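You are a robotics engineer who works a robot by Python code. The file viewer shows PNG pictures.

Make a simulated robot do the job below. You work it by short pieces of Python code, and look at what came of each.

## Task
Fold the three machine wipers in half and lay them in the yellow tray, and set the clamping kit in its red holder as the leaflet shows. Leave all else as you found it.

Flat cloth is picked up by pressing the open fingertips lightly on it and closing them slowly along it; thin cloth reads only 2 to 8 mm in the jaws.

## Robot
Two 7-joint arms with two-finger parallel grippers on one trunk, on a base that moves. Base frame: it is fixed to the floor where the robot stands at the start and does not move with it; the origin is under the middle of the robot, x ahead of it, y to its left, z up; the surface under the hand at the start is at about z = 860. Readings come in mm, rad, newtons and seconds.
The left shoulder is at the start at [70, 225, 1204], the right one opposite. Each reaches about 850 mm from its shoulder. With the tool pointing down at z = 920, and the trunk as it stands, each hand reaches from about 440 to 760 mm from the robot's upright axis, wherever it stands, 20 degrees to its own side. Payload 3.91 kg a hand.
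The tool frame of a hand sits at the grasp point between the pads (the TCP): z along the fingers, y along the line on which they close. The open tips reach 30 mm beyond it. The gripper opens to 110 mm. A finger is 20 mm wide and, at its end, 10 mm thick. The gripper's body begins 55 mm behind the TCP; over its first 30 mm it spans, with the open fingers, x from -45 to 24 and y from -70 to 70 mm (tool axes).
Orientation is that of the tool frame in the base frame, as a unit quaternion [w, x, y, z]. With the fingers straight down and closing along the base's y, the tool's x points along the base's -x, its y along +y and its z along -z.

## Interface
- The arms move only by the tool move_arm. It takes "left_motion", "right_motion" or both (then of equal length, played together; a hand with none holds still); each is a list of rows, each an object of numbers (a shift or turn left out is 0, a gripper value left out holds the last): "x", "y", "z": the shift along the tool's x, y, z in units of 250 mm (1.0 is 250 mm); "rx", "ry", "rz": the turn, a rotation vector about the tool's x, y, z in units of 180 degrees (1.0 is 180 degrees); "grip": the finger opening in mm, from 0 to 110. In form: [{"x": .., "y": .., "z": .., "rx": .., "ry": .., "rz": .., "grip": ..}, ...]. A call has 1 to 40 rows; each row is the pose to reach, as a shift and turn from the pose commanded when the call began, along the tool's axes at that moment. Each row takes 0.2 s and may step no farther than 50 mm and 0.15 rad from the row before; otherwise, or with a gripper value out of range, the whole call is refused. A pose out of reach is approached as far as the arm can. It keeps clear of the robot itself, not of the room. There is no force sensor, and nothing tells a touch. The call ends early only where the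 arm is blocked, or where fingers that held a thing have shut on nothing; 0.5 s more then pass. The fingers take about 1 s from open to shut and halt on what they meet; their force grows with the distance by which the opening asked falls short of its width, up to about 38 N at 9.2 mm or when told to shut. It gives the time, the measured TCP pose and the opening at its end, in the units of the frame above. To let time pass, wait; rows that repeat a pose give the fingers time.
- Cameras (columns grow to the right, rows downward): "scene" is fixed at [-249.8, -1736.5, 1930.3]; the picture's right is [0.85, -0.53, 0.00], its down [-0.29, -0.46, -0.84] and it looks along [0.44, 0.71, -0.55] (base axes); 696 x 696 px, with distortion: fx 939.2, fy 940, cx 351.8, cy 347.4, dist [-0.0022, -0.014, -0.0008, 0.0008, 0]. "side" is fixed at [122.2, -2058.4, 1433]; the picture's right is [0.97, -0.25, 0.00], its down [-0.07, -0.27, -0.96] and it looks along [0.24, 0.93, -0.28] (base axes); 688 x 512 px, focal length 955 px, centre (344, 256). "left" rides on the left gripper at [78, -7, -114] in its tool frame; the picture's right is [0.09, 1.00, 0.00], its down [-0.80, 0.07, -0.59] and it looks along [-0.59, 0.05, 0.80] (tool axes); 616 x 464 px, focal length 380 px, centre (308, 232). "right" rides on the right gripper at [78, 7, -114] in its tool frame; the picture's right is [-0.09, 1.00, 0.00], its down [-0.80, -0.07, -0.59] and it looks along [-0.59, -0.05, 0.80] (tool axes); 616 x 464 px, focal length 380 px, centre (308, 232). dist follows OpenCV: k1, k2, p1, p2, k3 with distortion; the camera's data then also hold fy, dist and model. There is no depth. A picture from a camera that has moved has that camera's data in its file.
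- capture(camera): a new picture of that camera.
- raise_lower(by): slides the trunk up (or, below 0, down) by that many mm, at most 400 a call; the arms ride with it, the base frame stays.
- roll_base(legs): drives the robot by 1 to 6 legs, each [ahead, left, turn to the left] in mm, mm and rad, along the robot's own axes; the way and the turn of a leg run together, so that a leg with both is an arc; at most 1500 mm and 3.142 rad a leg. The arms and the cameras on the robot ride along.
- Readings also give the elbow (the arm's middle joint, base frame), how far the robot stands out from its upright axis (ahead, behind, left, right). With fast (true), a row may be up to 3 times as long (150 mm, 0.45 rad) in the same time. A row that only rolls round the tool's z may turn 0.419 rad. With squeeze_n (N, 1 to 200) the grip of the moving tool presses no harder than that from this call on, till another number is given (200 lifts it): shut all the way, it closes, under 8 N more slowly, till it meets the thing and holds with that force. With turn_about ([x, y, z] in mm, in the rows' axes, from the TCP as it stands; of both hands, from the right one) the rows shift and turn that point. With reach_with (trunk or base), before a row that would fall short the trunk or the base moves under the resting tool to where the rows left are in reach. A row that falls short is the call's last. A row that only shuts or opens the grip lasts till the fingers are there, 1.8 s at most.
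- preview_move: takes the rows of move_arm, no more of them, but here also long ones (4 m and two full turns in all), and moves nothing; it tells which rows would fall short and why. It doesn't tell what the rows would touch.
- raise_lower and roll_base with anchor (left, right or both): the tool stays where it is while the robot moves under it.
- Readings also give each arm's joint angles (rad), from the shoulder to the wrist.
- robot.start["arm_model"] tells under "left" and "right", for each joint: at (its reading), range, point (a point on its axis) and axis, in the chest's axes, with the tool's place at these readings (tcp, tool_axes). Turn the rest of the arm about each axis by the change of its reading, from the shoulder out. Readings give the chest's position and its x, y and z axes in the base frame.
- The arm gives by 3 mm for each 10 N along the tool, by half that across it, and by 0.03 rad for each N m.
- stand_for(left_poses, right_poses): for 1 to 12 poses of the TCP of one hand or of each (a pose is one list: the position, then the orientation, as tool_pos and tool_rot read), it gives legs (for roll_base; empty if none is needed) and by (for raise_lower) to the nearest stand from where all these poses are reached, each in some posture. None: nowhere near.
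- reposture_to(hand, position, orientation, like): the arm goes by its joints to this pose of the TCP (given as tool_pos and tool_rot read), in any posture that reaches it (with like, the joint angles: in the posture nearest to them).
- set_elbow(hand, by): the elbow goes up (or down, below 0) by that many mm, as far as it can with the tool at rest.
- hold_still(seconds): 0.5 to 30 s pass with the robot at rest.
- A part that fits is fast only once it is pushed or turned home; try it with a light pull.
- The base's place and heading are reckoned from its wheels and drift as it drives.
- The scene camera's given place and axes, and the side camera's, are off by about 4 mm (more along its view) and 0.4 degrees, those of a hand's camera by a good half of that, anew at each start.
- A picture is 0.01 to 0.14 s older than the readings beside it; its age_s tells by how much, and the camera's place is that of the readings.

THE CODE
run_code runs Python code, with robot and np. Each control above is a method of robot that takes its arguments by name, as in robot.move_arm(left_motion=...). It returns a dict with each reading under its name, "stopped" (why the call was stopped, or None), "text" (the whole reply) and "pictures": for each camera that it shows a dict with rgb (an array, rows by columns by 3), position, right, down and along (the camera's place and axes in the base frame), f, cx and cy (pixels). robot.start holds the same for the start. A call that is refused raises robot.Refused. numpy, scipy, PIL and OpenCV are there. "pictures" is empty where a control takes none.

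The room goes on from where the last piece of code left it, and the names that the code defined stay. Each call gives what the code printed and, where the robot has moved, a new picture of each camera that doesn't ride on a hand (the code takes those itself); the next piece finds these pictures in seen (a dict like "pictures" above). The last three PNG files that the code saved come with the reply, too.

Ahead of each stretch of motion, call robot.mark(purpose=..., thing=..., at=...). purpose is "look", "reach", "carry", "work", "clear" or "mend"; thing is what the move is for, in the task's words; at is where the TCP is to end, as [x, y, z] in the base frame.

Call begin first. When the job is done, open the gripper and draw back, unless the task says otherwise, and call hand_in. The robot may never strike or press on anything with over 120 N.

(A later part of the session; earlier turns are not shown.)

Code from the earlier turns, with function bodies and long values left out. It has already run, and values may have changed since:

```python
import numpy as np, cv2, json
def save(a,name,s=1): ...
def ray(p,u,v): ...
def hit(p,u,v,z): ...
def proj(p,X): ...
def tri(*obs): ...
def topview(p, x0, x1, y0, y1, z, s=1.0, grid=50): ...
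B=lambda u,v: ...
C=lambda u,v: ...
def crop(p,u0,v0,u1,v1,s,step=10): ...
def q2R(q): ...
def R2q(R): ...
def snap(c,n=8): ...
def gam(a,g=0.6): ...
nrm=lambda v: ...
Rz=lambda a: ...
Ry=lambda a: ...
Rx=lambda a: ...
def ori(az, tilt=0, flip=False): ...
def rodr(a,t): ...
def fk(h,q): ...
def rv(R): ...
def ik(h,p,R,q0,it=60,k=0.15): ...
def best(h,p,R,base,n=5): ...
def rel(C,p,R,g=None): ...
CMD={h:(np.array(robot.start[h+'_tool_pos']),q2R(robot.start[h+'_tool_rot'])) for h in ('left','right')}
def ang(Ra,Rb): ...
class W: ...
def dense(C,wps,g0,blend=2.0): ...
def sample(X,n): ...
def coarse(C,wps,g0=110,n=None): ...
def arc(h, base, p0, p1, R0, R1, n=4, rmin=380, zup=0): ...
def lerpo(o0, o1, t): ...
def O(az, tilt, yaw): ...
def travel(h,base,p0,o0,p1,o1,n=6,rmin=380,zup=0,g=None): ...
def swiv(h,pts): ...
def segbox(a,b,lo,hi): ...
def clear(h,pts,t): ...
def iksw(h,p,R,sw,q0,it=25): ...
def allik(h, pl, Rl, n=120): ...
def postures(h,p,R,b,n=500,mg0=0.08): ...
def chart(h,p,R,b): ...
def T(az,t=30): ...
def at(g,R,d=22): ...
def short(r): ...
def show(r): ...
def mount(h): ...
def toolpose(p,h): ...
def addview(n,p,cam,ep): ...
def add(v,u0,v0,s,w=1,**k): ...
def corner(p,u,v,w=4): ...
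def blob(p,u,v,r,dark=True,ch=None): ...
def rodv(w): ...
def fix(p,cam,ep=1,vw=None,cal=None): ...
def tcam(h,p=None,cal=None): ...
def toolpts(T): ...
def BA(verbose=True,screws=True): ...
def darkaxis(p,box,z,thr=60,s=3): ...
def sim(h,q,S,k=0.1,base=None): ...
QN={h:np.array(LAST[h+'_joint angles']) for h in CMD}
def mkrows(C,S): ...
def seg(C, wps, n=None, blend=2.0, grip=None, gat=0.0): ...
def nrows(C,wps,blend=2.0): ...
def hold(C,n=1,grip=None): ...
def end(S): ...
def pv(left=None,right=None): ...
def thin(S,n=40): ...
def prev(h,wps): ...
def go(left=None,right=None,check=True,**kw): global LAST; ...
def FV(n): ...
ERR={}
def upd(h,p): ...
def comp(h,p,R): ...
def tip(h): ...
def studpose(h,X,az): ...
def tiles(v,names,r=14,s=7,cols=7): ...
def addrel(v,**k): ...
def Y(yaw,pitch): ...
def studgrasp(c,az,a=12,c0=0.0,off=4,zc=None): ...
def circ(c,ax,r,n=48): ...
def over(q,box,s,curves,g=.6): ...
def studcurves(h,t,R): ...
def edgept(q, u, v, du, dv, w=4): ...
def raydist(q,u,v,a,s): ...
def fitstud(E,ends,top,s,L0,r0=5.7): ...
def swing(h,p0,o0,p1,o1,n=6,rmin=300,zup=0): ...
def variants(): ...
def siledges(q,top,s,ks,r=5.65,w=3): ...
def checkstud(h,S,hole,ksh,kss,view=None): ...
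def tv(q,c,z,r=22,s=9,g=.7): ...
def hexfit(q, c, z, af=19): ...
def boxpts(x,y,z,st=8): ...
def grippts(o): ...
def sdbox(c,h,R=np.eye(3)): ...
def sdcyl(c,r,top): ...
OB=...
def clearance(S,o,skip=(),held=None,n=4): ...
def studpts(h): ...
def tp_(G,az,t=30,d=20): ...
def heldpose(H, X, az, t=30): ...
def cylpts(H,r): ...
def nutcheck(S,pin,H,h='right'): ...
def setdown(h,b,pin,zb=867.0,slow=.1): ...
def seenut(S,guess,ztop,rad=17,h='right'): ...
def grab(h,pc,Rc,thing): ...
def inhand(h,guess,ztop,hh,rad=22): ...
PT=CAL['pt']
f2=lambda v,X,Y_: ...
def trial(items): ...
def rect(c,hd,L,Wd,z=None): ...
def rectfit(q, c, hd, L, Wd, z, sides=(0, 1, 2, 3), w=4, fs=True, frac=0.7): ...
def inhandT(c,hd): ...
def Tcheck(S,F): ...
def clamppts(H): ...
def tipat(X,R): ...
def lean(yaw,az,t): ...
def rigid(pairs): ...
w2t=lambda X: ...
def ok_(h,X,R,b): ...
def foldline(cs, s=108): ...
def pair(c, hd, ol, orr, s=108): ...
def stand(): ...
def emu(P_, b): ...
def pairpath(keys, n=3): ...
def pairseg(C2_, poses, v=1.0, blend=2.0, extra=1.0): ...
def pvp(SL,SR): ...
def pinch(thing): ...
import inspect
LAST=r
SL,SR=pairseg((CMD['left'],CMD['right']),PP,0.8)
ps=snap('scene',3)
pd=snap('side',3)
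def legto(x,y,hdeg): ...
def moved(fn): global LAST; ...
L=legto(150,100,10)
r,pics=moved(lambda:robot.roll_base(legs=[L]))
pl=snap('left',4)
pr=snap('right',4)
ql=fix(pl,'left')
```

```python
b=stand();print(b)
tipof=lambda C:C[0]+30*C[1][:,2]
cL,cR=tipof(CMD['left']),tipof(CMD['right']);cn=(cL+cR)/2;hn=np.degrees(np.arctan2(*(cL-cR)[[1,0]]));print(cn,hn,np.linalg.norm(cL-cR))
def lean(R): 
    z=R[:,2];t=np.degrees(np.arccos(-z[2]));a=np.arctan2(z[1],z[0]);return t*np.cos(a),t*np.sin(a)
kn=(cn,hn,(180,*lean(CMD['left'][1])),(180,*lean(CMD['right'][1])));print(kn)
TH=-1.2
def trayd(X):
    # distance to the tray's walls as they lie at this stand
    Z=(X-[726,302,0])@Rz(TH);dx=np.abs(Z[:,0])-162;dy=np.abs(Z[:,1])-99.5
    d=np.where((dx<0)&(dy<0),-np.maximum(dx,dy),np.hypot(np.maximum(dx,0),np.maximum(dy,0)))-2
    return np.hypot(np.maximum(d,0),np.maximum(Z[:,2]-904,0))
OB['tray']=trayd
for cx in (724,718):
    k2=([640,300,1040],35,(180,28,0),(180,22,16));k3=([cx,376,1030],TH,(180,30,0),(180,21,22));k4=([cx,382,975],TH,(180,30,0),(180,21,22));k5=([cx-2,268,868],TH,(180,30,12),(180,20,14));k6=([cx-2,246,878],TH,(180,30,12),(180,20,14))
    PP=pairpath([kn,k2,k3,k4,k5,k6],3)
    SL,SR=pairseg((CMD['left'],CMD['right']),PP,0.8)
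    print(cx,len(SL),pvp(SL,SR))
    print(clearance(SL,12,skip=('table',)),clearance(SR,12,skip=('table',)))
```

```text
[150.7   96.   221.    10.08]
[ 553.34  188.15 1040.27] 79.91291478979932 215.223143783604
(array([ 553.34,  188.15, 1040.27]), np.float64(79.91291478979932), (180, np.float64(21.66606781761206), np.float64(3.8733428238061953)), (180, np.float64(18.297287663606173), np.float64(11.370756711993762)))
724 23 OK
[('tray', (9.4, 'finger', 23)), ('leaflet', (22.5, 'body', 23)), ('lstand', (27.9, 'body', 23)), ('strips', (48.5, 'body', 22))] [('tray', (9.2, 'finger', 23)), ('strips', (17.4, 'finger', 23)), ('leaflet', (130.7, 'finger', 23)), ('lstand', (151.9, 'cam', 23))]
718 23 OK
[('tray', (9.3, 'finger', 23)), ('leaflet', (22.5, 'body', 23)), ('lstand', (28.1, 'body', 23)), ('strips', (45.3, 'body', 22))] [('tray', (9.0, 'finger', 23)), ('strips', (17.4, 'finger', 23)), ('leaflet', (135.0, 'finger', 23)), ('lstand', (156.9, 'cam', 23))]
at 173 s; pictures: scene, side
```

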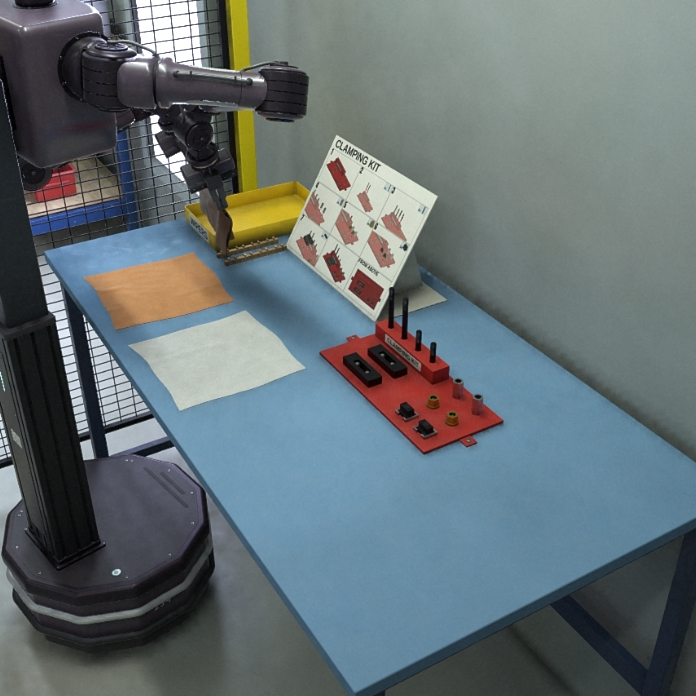

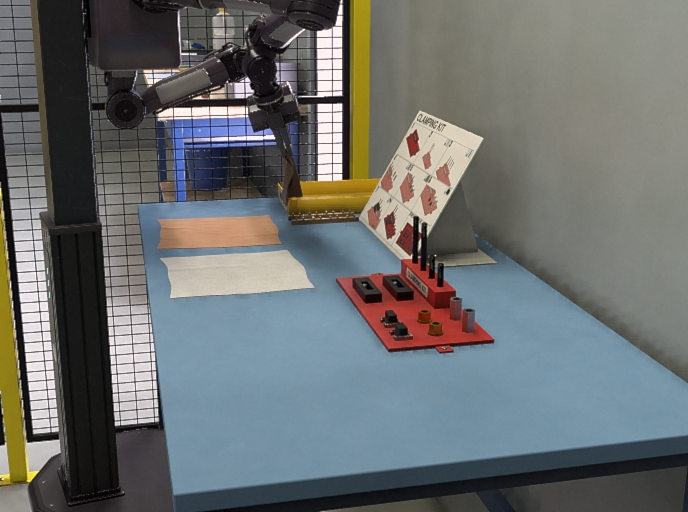

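```python
cx=724
k2=([645,300,1040],35,(180,28,0),(180,22,16));k3=([cx,374,1034],TH,(180,30,0),(180,21,22))
PP=pairpath([kn,k2,k3],3)
SL,SR=pairseg((CMD['left'],CMD['right']),PP,0.7)
print(len(SL),[round(np.linalg.norm(tipof(a)-tipof(c)),1) for a,c in zip(SL,SR)])
robot.mark(purpose='carry',thing='brown machine wiper',at=end(SR)[0].round().tolist())
r=go(SL,SR)
ps=snap('scene',4);pd=snap('side',4);pr=snap('right',3);pl=snap('left',3)
save(np.hstack([pl['rgb'],pr['rgb']]),'h.png',1)
save(crop(ps,170,110,340,270,6,20),'a.png',1);save(crop(pd,260,110,420,240,6,20),'b.png',1)
```

```text
18 [np.float64(214.8), np.float64(213.9), np.float64(214.1), np.float64(214.6), np.float64(214.3), np.float64(214.4), np.float64(214.7), np.float64(214.3), np.float64(214.5), np.float64(214.9), np.float64(214.8), np.float64(215.0), np.float64(214.9), np.float64(214.9), np.float64(214.9), np.float64(214.9), np.float64(215.6), np.float64(216.0)]
rows 18 t 177.0 stopped None chest [159.8, 103.9, 1424.9]
  left [815.1, 372.3, 1060.9] err [-1.88  0.56  0.92] rot err mrad [0.5 1.6 0.4] open 2.2 q [0.82, 0.31, -0.6, 1.06, -0.88, -0.9, -2.01] elbow [387.0, 454.0, 1241.0]
  right [604.4, 366.6, 1057.2] err [-1.14  1.32 -2.67] rot err mrad [-7.5 -5.9 -0.3] open 2.5 q [1.16, -0.04, -1.53, 1.31, -0.98, -0.71, -0.33] elbow [526.0, -27.0, 1306.0]
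{"left joints allow a turn about the tool's z of": [2.269, -1.396], "right joints allow a turn about the tool's z of": [2.967, -1.047]}
at 178 s; pictures: scene, side, h.png, a.png, b.png
```

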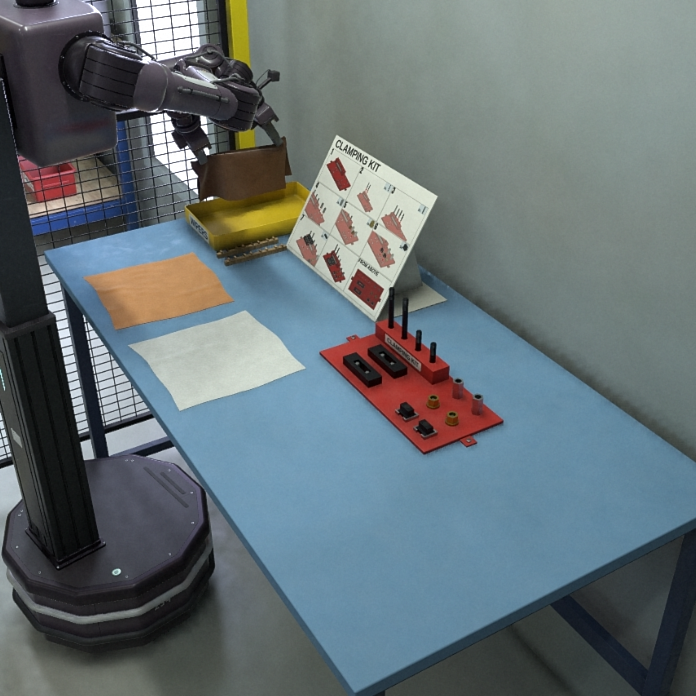

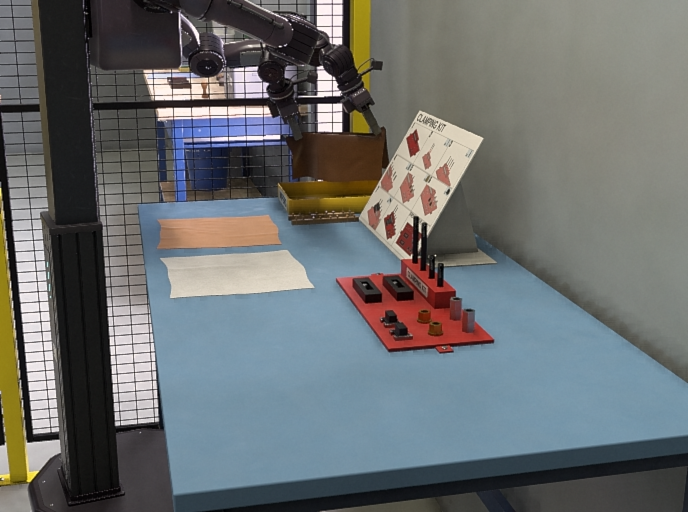

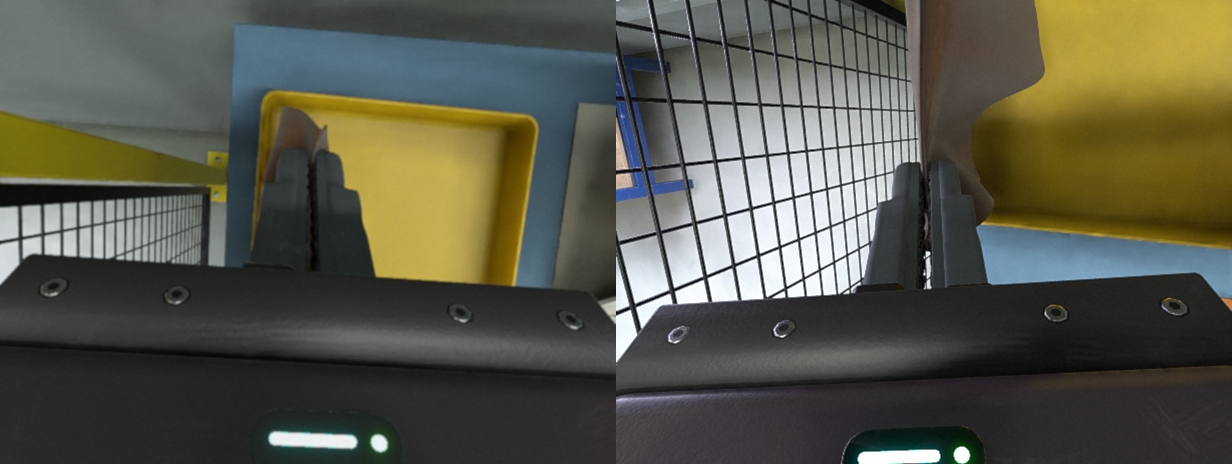

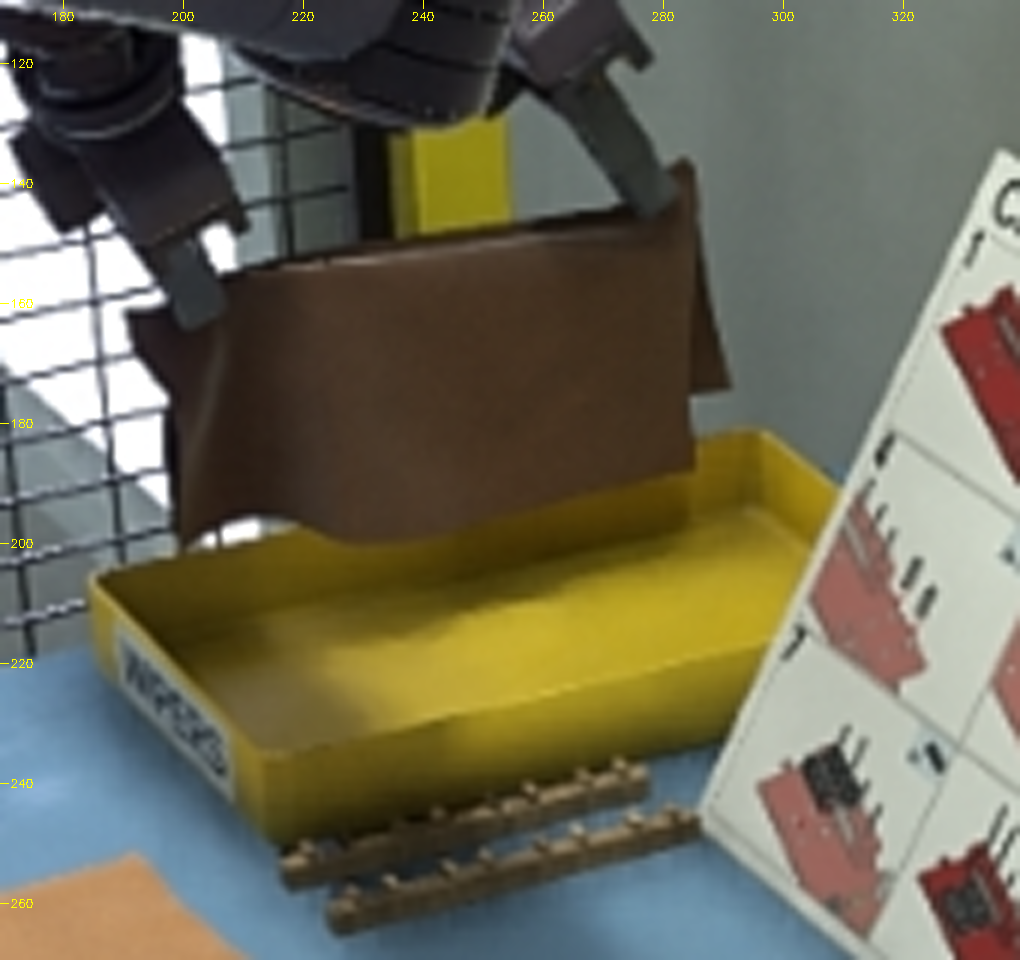

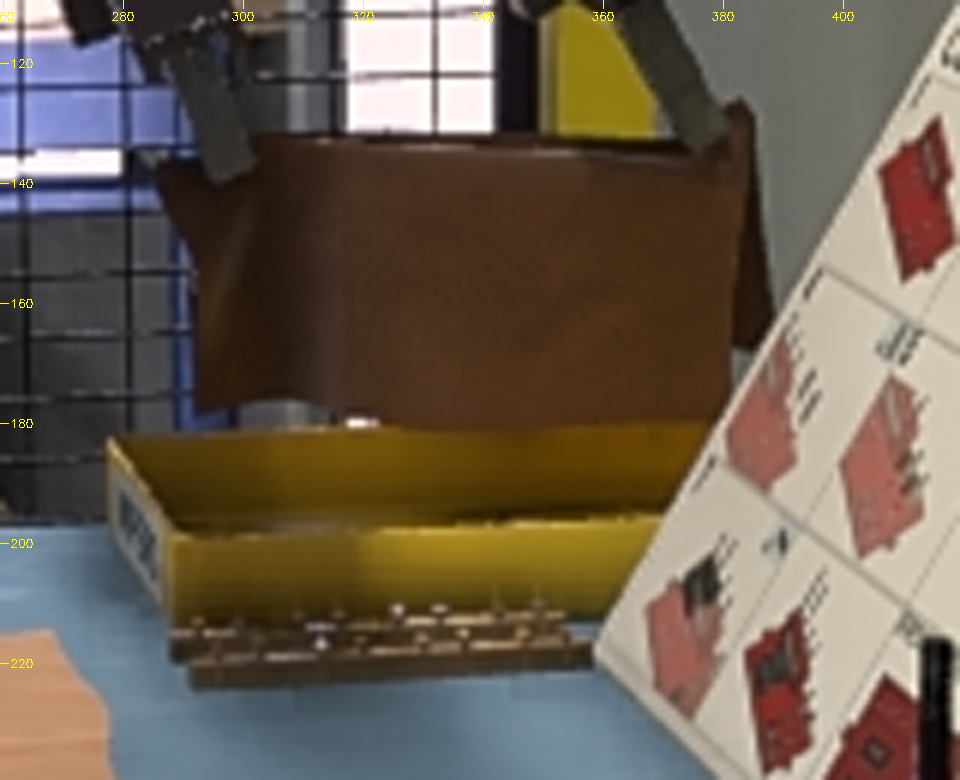

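```python
qs=fix(ps,'scene');qd=fix(pd,'side');ql=fix(pl,'left');qr=fix(pr,'right')
save(crop(pl,240,70,380,210,7,10),'a.png',1);save(crop(pr,270,0,470,260,4,20),'b.png',1)
save(topview(ql,760,960,170,440,903,3,50),'c.png',1)
```

```text
at 178 s; pictures: a.png, b.png, c.png
```

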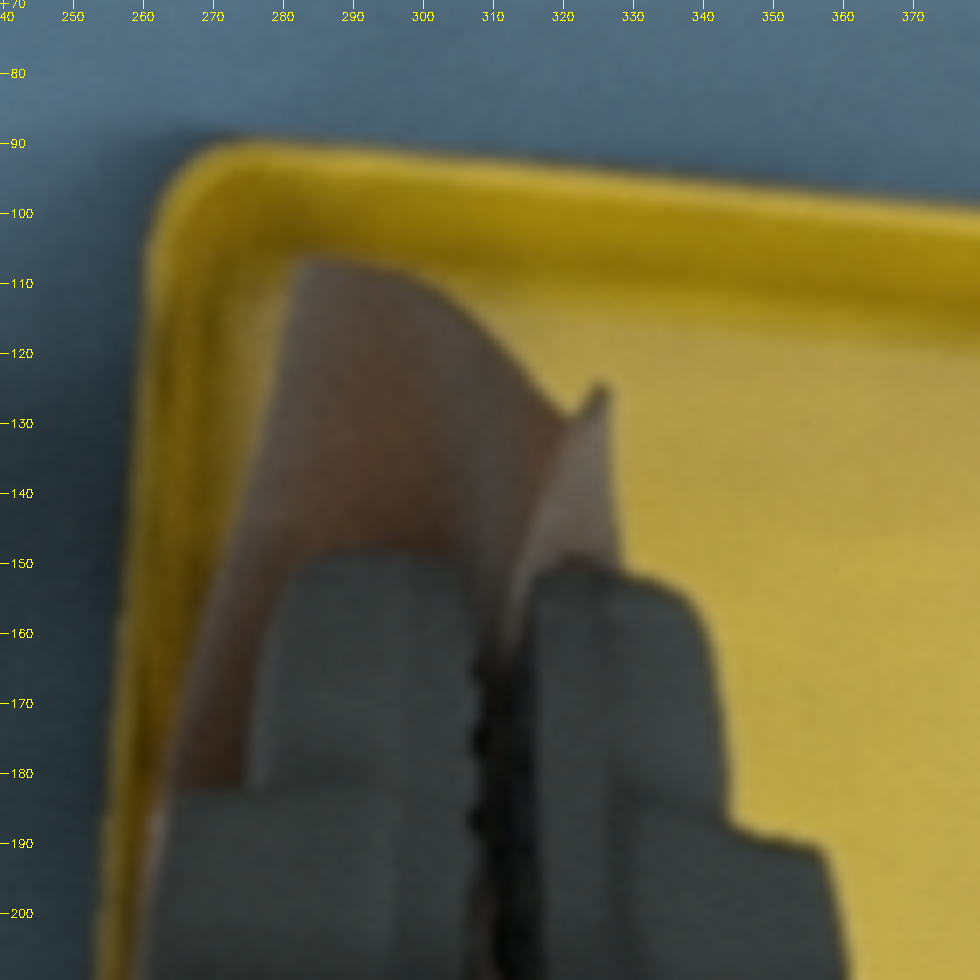

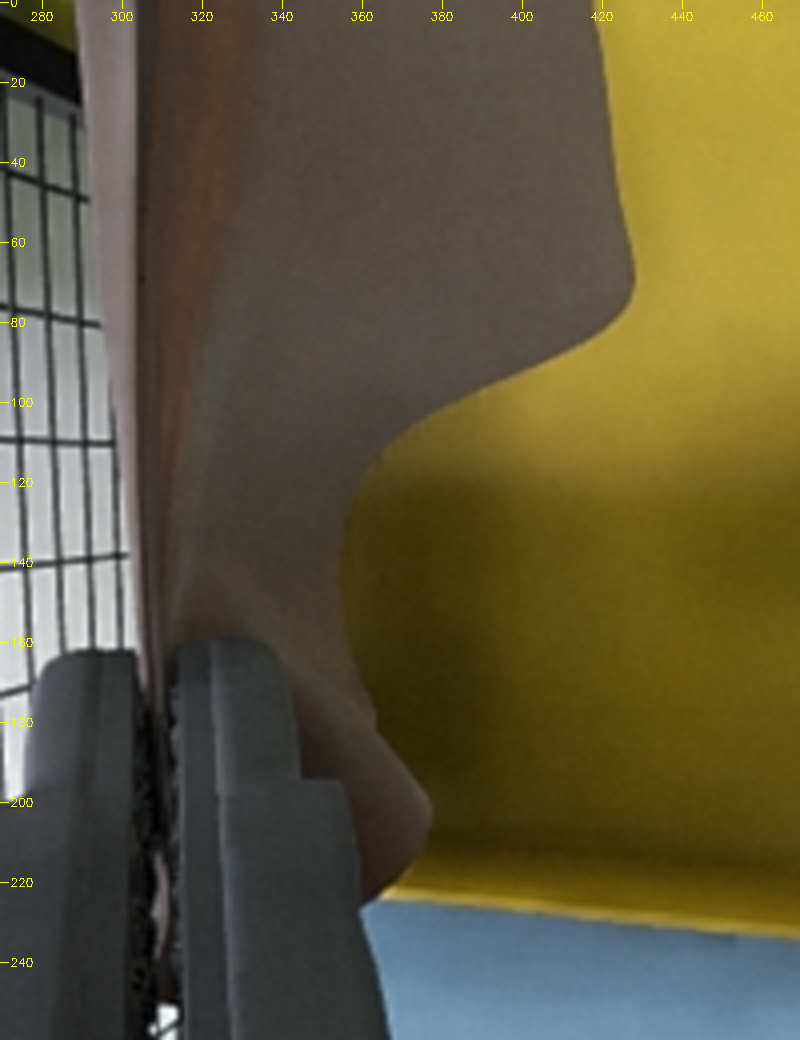

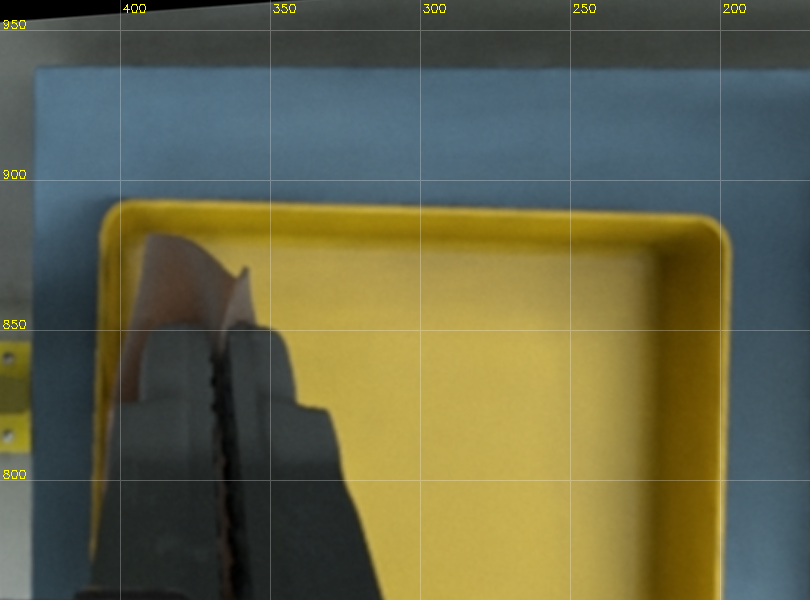

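```python
def sh(q,d):
    q=dict(q);q['position']=np.array(q['position'])+d;return q
dr=np.array([-4,7,0.])
qs2,qd2=sh(qs,dr),sh(qd,dr)
print('back far',tri((qs2,291.2,174),(qd2,389,167.3)),tri((qs2,291.2,174),(ql,282,106.5)))
print('front far',tri((qs2,285.2,187.3),(qd2,381,180)),tri((qs2,285.2,187.3),(ql,326,124.5)))
print('front near',tri((qs2,200,200.5),(qd2,292,178)))
print('top near',tri((qs2,190.7,151.5),(qd2,285.5,137)))
print('top far',tri((qs2,284,136),(qd2,383,126)))
print('mid hem',tri((qs2,230,200),(qd2,324,180)))
def hity(q,u,v,y):
    o,d=ray(q,u,v);return o+d*(y-o[1])/d[1]
for nm,u,v in [('hem',340,180.7),('hem',360,180.5),('hem',305,176),('topmid',340,132.5),('back far',389,167.3),('front far',381,180)]: print(nm,hity(qd2,u,v,372))
print(tipof(toolpose(pl,'left')),tipof(toolpose(pr,'right')))
save(gam(crop(snap('side',8),350,115,400,190,12,10)),'a.png',1);save(gam(crop(snap('scene',8),255,125,305,200,12,10)),'b.png',1)
```

```text
back far (array([864.71, 368.54, 939.58]), [0.5, 0.5]) (array([876.56, 389.98, 929.76]), [0.0, 0.0])
front far (array([842.16, 364.58, 907.25]), [1.3, 1.3]) (array([857.65, 363.6 , 908.29]), [13.5, 13.5])
front near (array([601.31, 380.27, 921.09]), [0.5, 0.5])
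top near (array([ 603.79,  436.13, 1027.46]), [10.3, 10.3])
top far (array([ 844.02,  361.07, 1052.58]), [0.3, 0.3])
mid hem (array([681.09, 363.44, 912.72]), [3.2, 3.2])
hem [729.42 372.   908.69]
hem [784.69 372.   906.43]
hem [634.25 372.   926.15]
topmid [ 729.4   372.   1037.78]
back far [865.36 372.   938.55]
front far [843.36 372.   904.84]
[ 829.98  372.92 1034.12] [ 614.37  377.68 1031.9 ]
at 178 s; pictures: a.png, b.png
```

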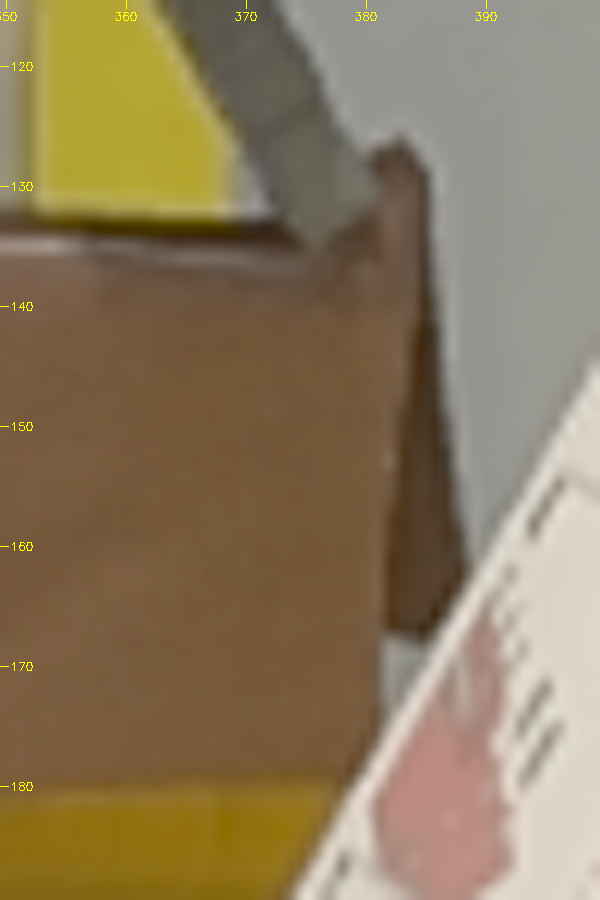

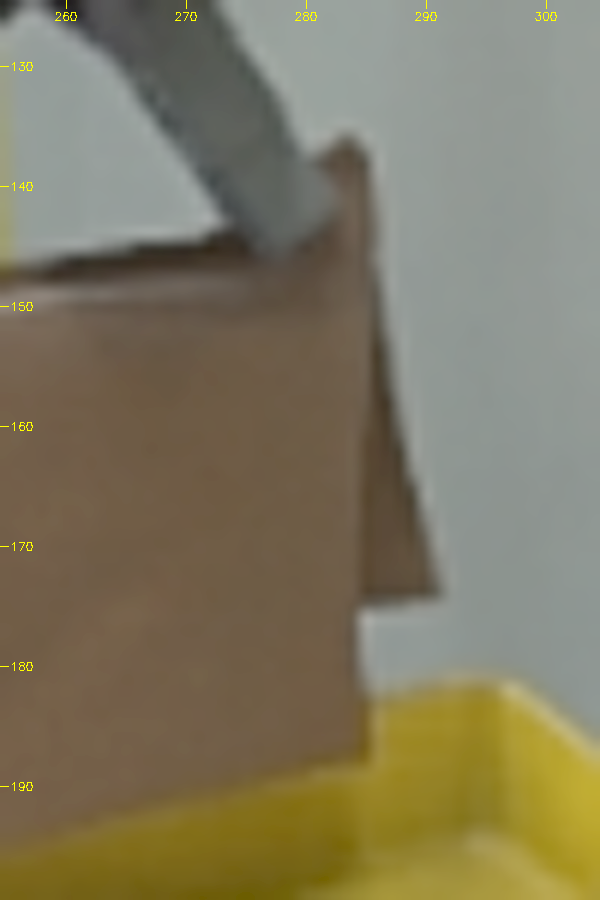

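```python
for u,v,z in [(355,140,926),(360,115,922),(395,95,915),(428,68,910),(418,0,908),(363,180,921)]: print('front',hit(qr,u,v,z).round())
for u,v,z in [(282,106,932),(272,150,930),(262,190,928),(259,210,928),(252,255,925)]: print('back',hit(ql,u,v,z).round())
for u,v in [(260.5,110),(254,210),(250,255)]: print('rim',hit(ql,u,v,903).round())
for u,v in [(365,223),(470,234),(612,246)]: print('near rim',hit(qr,u,v,903).round())
upd('left',pl);upd('right',pr);print(ERR['left'][0],ERR['right'][0])
for lx,rx in [(30,20),(26,14),(24,8),(20,4)]:
    k4=([cx,363,1008],TH,(180,30,0),(180,21,22));k4b=([cx,376,992],TH,(180,29,0),(180,20,22));k4c=([cx,312,937],TH,(180,(29+lx)/2,6),(180,(20+rx)/2,18));k5=([cx,257,870],TH,(180,lx,12),(180,rx,14));k6=([cx,243,882],TH,(180,lx,8),(180,rx,10))
    PP=pairpath([k3,k4,k4b,k4c,k5,k6],2)
    SL,SR=pairseg((CMD['left'],CMD['right']),PP,0.6)
    print(lx,rx,len(SL),pvp(SL,SR))
    print(clearance(SL,12,skip=('table',),n=2),clearance(SR,12,skip=('table',),n=2))
```

```text
front [627. 390. 926.]
front [643. 388. 922.]
front [654. 367. 915.]
front [670. 348. 910.]
front [709. 356. 908.]
front [599. 386. 921.]
back [876. 390. 932.]
back [848. 395. 930.]
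back [820. 401. 928.]
back [806. 402. 928.]
back [774. 406. 925.]
rim [878. 407. 903.]
rim [804. 408. 903.]
rim [770. 410. 903.]
near rim [563. 389. 903.]
near rim [561. 315. 903.]
near rim [560. 235. 903.]
[-1.92  1.18  0.16] [-1.75  1.6  -2.06]
30 20 12 OK
[('tray', (9.9, 'finger', 12)), ('leaflet', (27.7, 'body', 12))] [('tray', (9.5, 'finger', 12)), ('strips', (18.8, 'finger', 12))]
26 14 12 left hand would fall short: row 10,11,12 (row 10: the arm is stretched; short by 7.0 mm and 0.0 rad; the last pose is in reach with the trunk moved by -150.0 mm
   right hand would fall short: row 11,12 (row 11: the arm would meet the other arm; short by 9.0 mm and 0.035 rad; another posture of the arm reaches the last pose
[('tray', (10.4, 'finger', 12)), ('leaflet', (27.6, 'body', 12))] [('tray', (9.6, 'finger', 12)), ('strips', (19.9, 'finger', 12))]
24 8 12 left hand would fall short: row 10,11,12 (row 10: the arm is stretched; short by 16.0 mm and 0.0 rad; the last pose is in reach with the trunk moved by -150.0 mm
[('tray', (10.4, 'finger', 12)), ('leaflet', (27.6, 'body', 12))] [('tray', (10.1, 'finger', 12)), ('strips', (20.8, 'finger', 11))]
20 4 12 left hand would fall short: row 9,10,11,12 (row 9: the arm would meet the other arm; short by 12.0 mm and 0.017 rad; the last pose is in reach with the trunk moved by -200.0 mm
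[('tray', (10.4, 'finger', 12)), ('leaflet', (28.0, 'body', 12))] [('tray', (10.2, 'finger', 12)), ('strips', (21.3, 'finger', 11))]
at 178 s; pictures: scene, side
```

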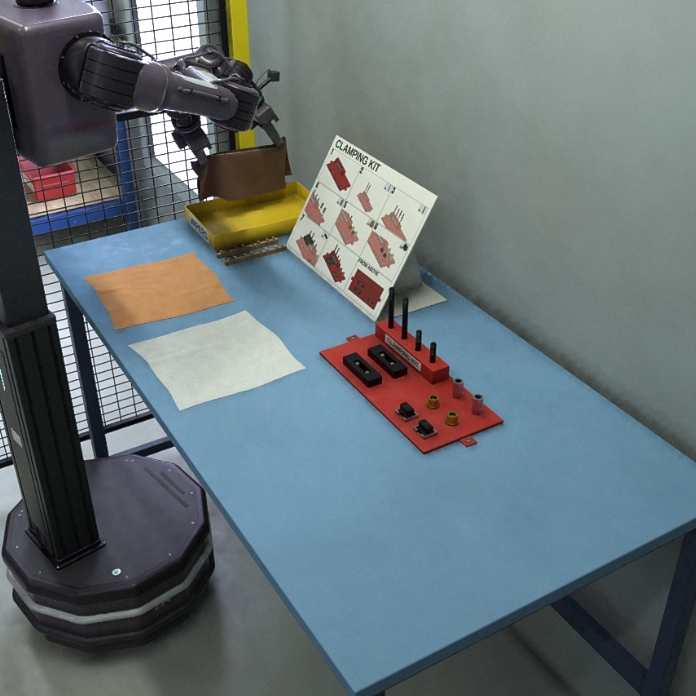

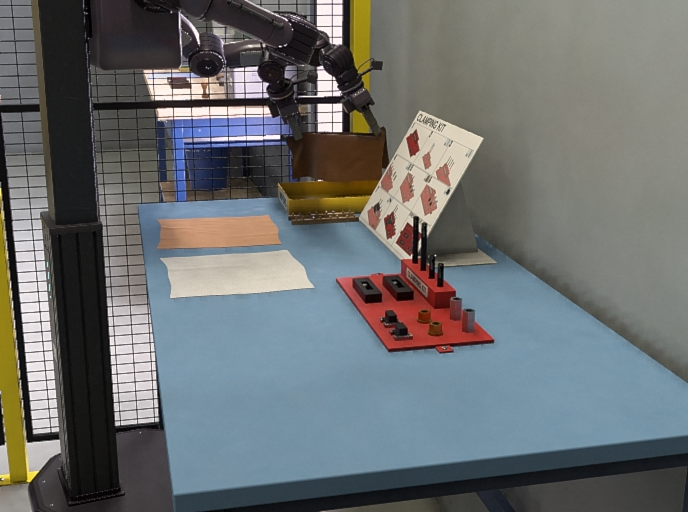

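```python
for y0,ry in [(440,22),(440,28),(432,24),(425,22)]:
    ka=([cx,y0,1036],TH,(180,30,4),(180,21,ry));kb=([cx,y0-6,1002],TH,(180,30,5),(180,21,ry));kc_=([cx,370,962],TH,(180,30,8),(180,21,22));kd=([cx,300,915],TH,(180,30,12),(180,20,18));k5=([cx,257,870],TH,(180,30,12),(180,20,14))
    PP=pairpath([k3,ka,kb,kc_,kd,k5],2)
    SL,SR=pairseg((CMD['left'],CMD['right']),PP,0.5)
    print(y0,ry,len(SL),pvp(SL,SR))
    print(clearance(SL,12,skip=('table',),n=2),clearance(SR,12,skip=('table',),n=2))
```

```text
440 22 17 left hand would fall short: row 17 (row 17: the arm would meet the robot's body; short by 4.0 mm and 0.0 rad; the last pose is in reach with the trunk moved by -200.0 mm
[('tray', (12.3, 'body', 17)), ('leaflet', (33.6, 'body', 17))] [('tray', (17.5, 'finger', 17)), ('strips', (25.8, 'finger', 17))]
440 28 17 left hand would fall short: row 17 (row 17: the arm would meet the robot's body; short by 4.0 mm and 0.0 rad; the last pose is in reach with the trunk moved by -200.0 mm
[('tray', (12.3, 'body', 17)), ('leaflet', (33.6, 'body', 17))] [('tray', (17.5, 'finger', 17)), ('strips', (25.8, 'finger', 17))]
432 24 16 left hand would fall short: row 16 (row 16: the arm would meet the other arm; short by 4.0 mm and 0.0 rad; the last pose is in reach with the trunk moved by -200.0 mm
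[('tray', (12.3, 'body', 16)), ('leaflet', (33.6, 'body', 16))] [('tray', (17.5, 'finger', 16)), ('strips', (25.8, 'finger', 16))]
425 22 16 left hand would fall short: row 16 (row 16: the arm would meet the robot's body; short by 4.0 mm and 0.0 rad; the last pose is in reach with the trunk moved by -200.0 mm
[('tray', (12.3, 'body', 16)), ('leaflet', (33.6, 'body', 16))] [('tray', (17.5, 'finger', 16)), ('strips', (25.8, 'finger', 16))]
at 178 s; pictures: scene, side
```

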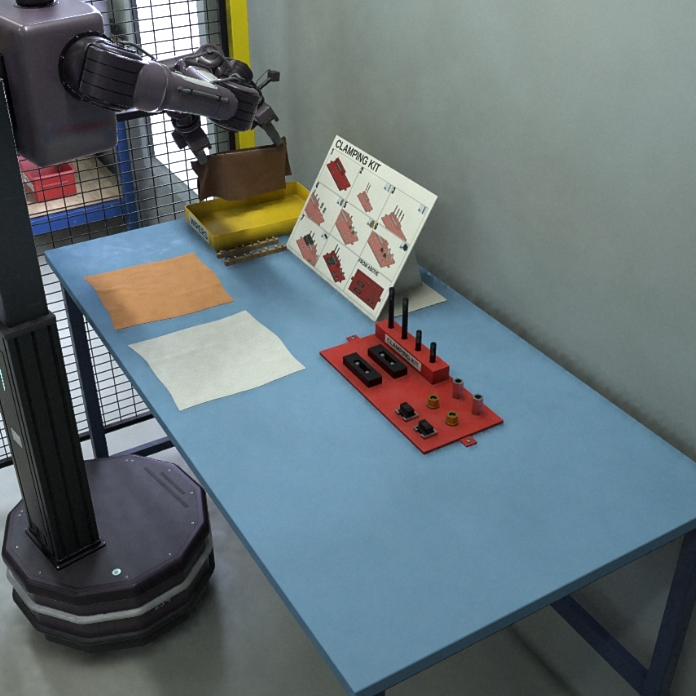

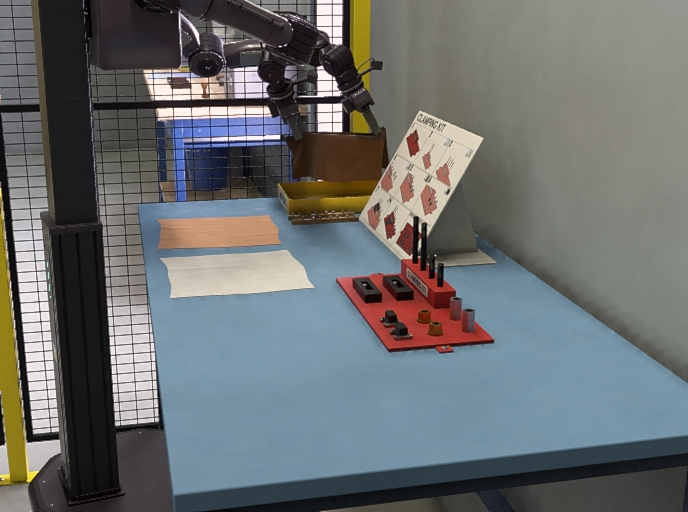

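```python
for u,v in [(218,175),(218,158),(218,193),(207,195),(207,260)]: print('floor',hit(ql,u,v,0).round())
for u,v in [(40,470),(100,455),(0,466)]: print('scene floor',hit(qs2,u,v,0).round())
y0=440
for cxe,lx in [(720,30),(722,32),(718,30)]:
    ka=([cx,y0,1038],TH,(180,30,4),(180,21,22));kb=([cx,y0-6,1002],TH,(180,30,5),(180,21,22));kc_=([cx-1,370,962],TH,(180,30,8),(180,21,20));kd=([cxe+1,300,915],TH,(180,lx,11),(180,20,16));k5=([cxe,257,871],TH,(180,lx,12),(180,20,13));k6=([cxe,245,884],TH,(180,lx,10),(180,20,10))
    PP=pairpath([k3,ka,kb,kc_,kd,k5,k6],2)
    SL,SR=pairseg((CMD['left'],CMD['right']),PP,0.45)
    print(cxe,lx,len(SL),pvp(SL,SR))
    print(clearance(SL,12,skip=('table',),n=2),clearance(SR,12,skip=('table',),n=2))
```

```text
floor [846. 618.   0.]
floor [898. 620.   0.]
floor [791. 616.   0.]
floor [783. 650.   0.]
floor [578. 644.   0.]
scene floor [110. 703.   0.]
scene floor [295. 674.   0.]
scene floor [  8. 789.   0.]
720 30 19 OK
[('tray', (11.1, 'finger', 19)), ('leaflet', (25.6, 'body', 19))] [('tray', (11.6, 'finger', 19)), ('strips', (21.7, 'finger', 19))]
722 32 19 OK
[('tray', (10.9, 'finger', 19)), ('leaflet', (25.8, 'body', 19))] [('tray', (11.6, 'finger', 19)), ('strips', (21.7, 'finger', 19))]
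718 30 19 OK
[('tray', (11.0, 'finger', 19)), ('leaflet', (25.8, 'body', 19))] [('tray', (11.5, 'finger', 19)), ('strips', (21.7, 'finger', 19))]
at 178 s; pictures: scene, side
```

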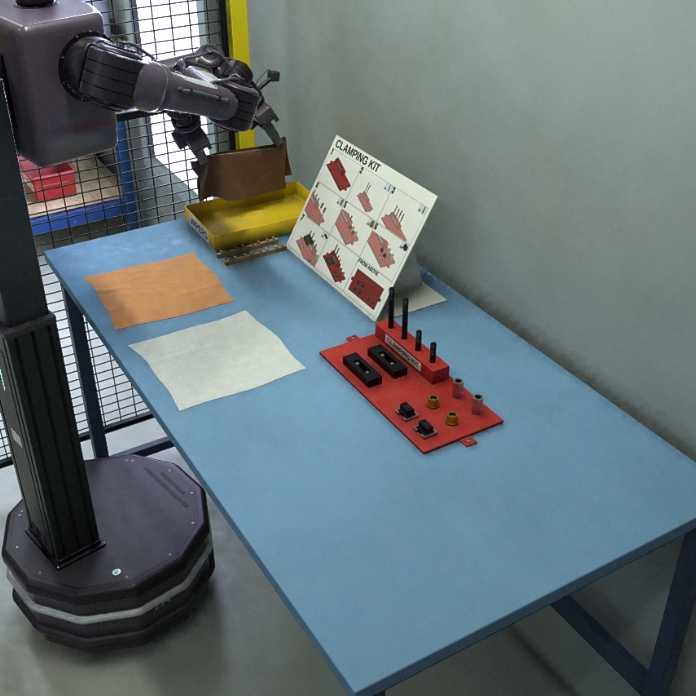

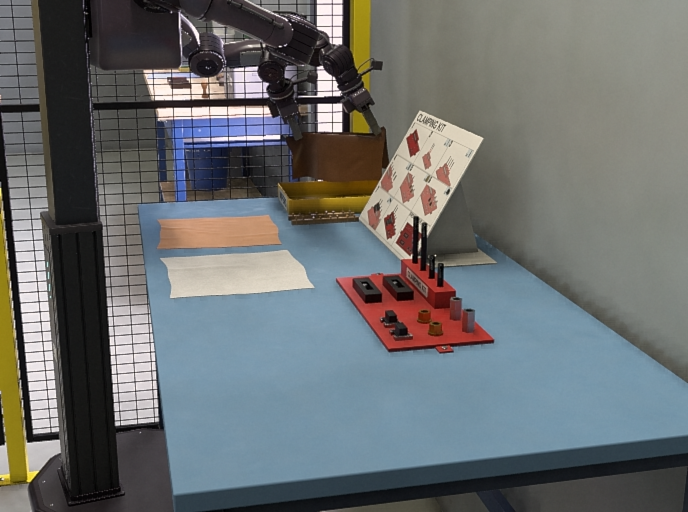

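```python
cxe,lx=721,31
k3b=([cx,400,1046],TH,(180,30,2),(180,21,22))
ka=([cx,442,1040],TH,(180,30,4),(180,21,22));kb=([cx,438,1000],TH,(180,30,5),(180,21,22));kc_=([cx-1,370,962],TH,(180,30,8),(180,21,20));kd=([cxe+1,300,917],TH,(180,lx,11),(180,20,16));k5=([cxe,258,873],TH,(180,lx,12),(180,20,13))
PP=pairpath([k3,k3b,ka,kb,kc_,kd,k5],2)
SL,SR=pairseg((CMD['left'],CMD['right']),PP,[.6]*4+[.4]*2+[.45]*4+[.35]*2,blend=1.5)
print(len(SL));print(np.array([tipof(a) for a in SR]).round())
robot.mark(purpose='carry',thing='brown machine wiper',at=end(SR)[0].round().tolist())
r=go(SL,SR)
ps=snap('scene',4);pd=snap('side',4);pr=snap('right',3);pl=snap('left',3)
save(np.hstack([pl['rgb'],pr['rgb']]),'h.png',1)
save(gam(crop(ps,170,140,340,270,6,20)),'a.png',1)
```

```text
19
[[ 616.  383. 1037.]
 [ 616.  404. 1043.]
 [ 616.  428. 1042.]
 [ 616.  442. 1032.]
 [ 616.  442. 1016.]
 [ 616.  436. 1000.]
 [ 616.  421.  989.]
 [ 615.  405.  980.]
 [ 615.  388.  971.]
 [ 615.  371.  961.]
 [ 615.  354.  950.]
 [ 615.  338.  940.]
 [ 614.  321.  929.]
 [ 614.  306.  919.]
 [ 614.  293.  908.]
 [ 614.  283.  897.]
 [ 613.  273.  886.]
 [ 613.  263.  876.]
 [ 613.  260.  873.]]
rows 19 t 182.1 stopped None chest [158.9, 102.0, 1424.5]
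  left [814.0, 248.4, 899.7] err [ 0.36 -1.4   1.61] rot err mrad [ 2.9 -2.3 -3.5] open 2.2 q [0.87, -0.15, -1.1, 0.37, -0.19, -0.72, -2.17] elbow [419.0, 315.0, 1241.0]
  right [603.8, 253.4, 899.4] err [ 0.95 -0.25 -1.04] rot err mrad [-1.3 -8.1  1.4] open 2.7 q [1.02, 0.12, -1.82, 1.26, -0.69, -0.67, -0.48] elbow [515.0, -79.0, 1264.0]
{"left joints allow a turn about the tool's z of": [1.047, -0.175], "right joints allow a turn about the tool's z of": [4.014, 0.0]}
at 182 s; pictures: scene, side, h.png, a.png
```

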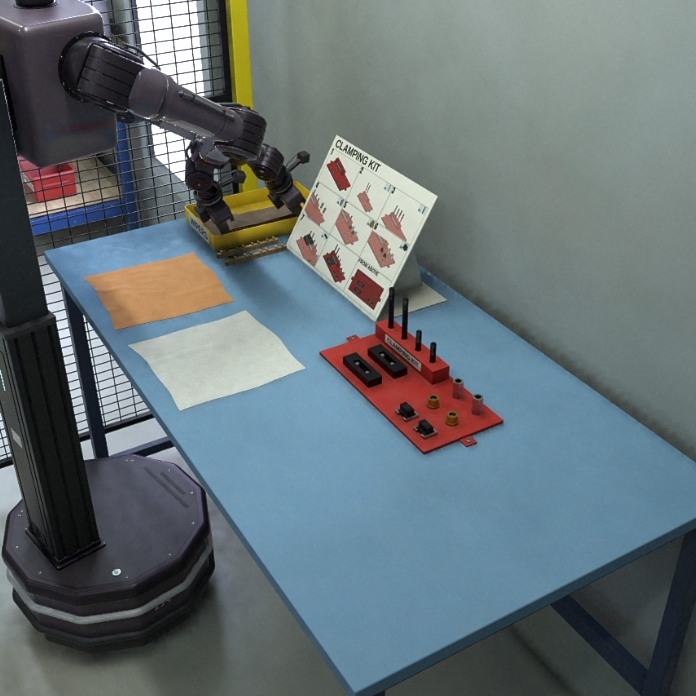

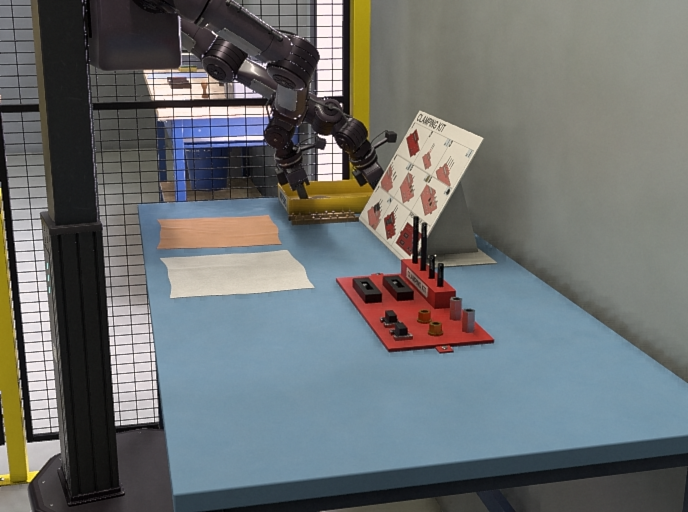

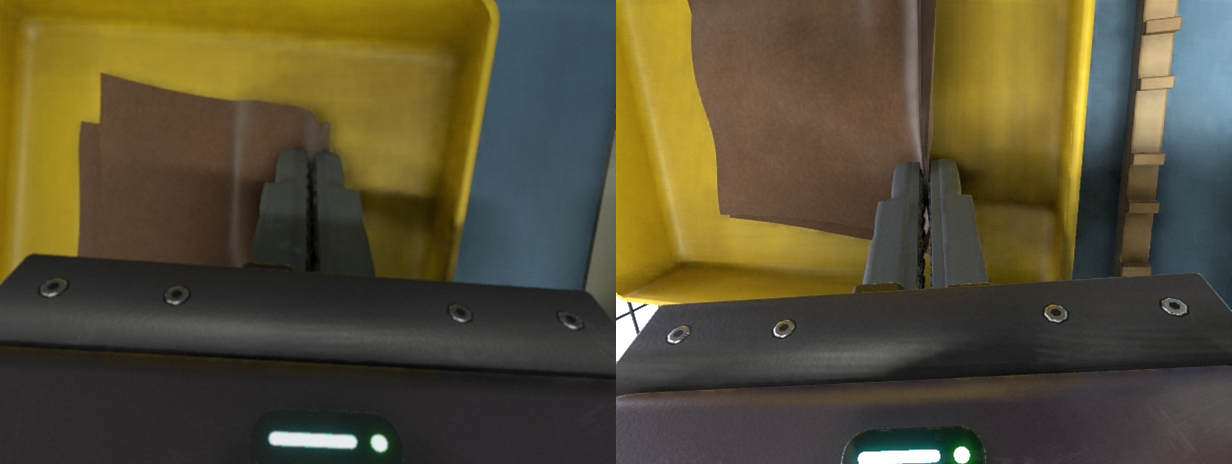

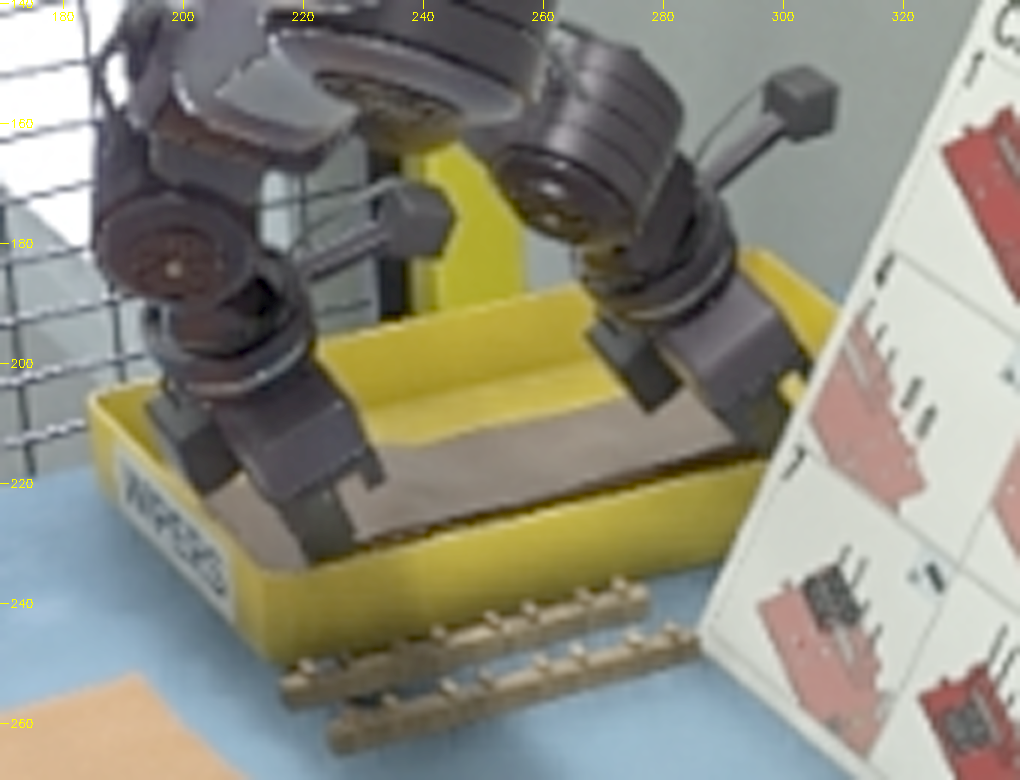

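```python
ql=fix(pl,'left');qr=fix(pr,'right')
for nm,q,u,v in [('top far',ql,101,73),('bot far',ql,81,122),('bot',ql,79,250),('near a',qr,104,213),('near b',qr,114,217),('hem',qr,76,30),('fold far',ql,329,123)]: print(nm,hit(q,u,v,865).round())
A=topview(ql,540,910,180,430,865,2.5,50);B=topview(qr,540,910,180,430,865,2.5,50)
save(np.hstack([gam(np.array(A)),gam(np.array(B))]),'a.png',1)
save(np.hstack([gam(crop(pl,220,70,380,270,4,20)),gam(crop(pr,230,60,390,260,4,20))]),'b.png',1)
```

```text
top far [866. 360. 865.]
bot far [843. 369. 865.]
bot [780. 367. 865.]
near a [597. 378. 865.]
near b [595. 372. 865.]
hem [685. 371. 865.]
fold far [851. 250. 865.]
at 182 s; pictures: a.png, b.png
```

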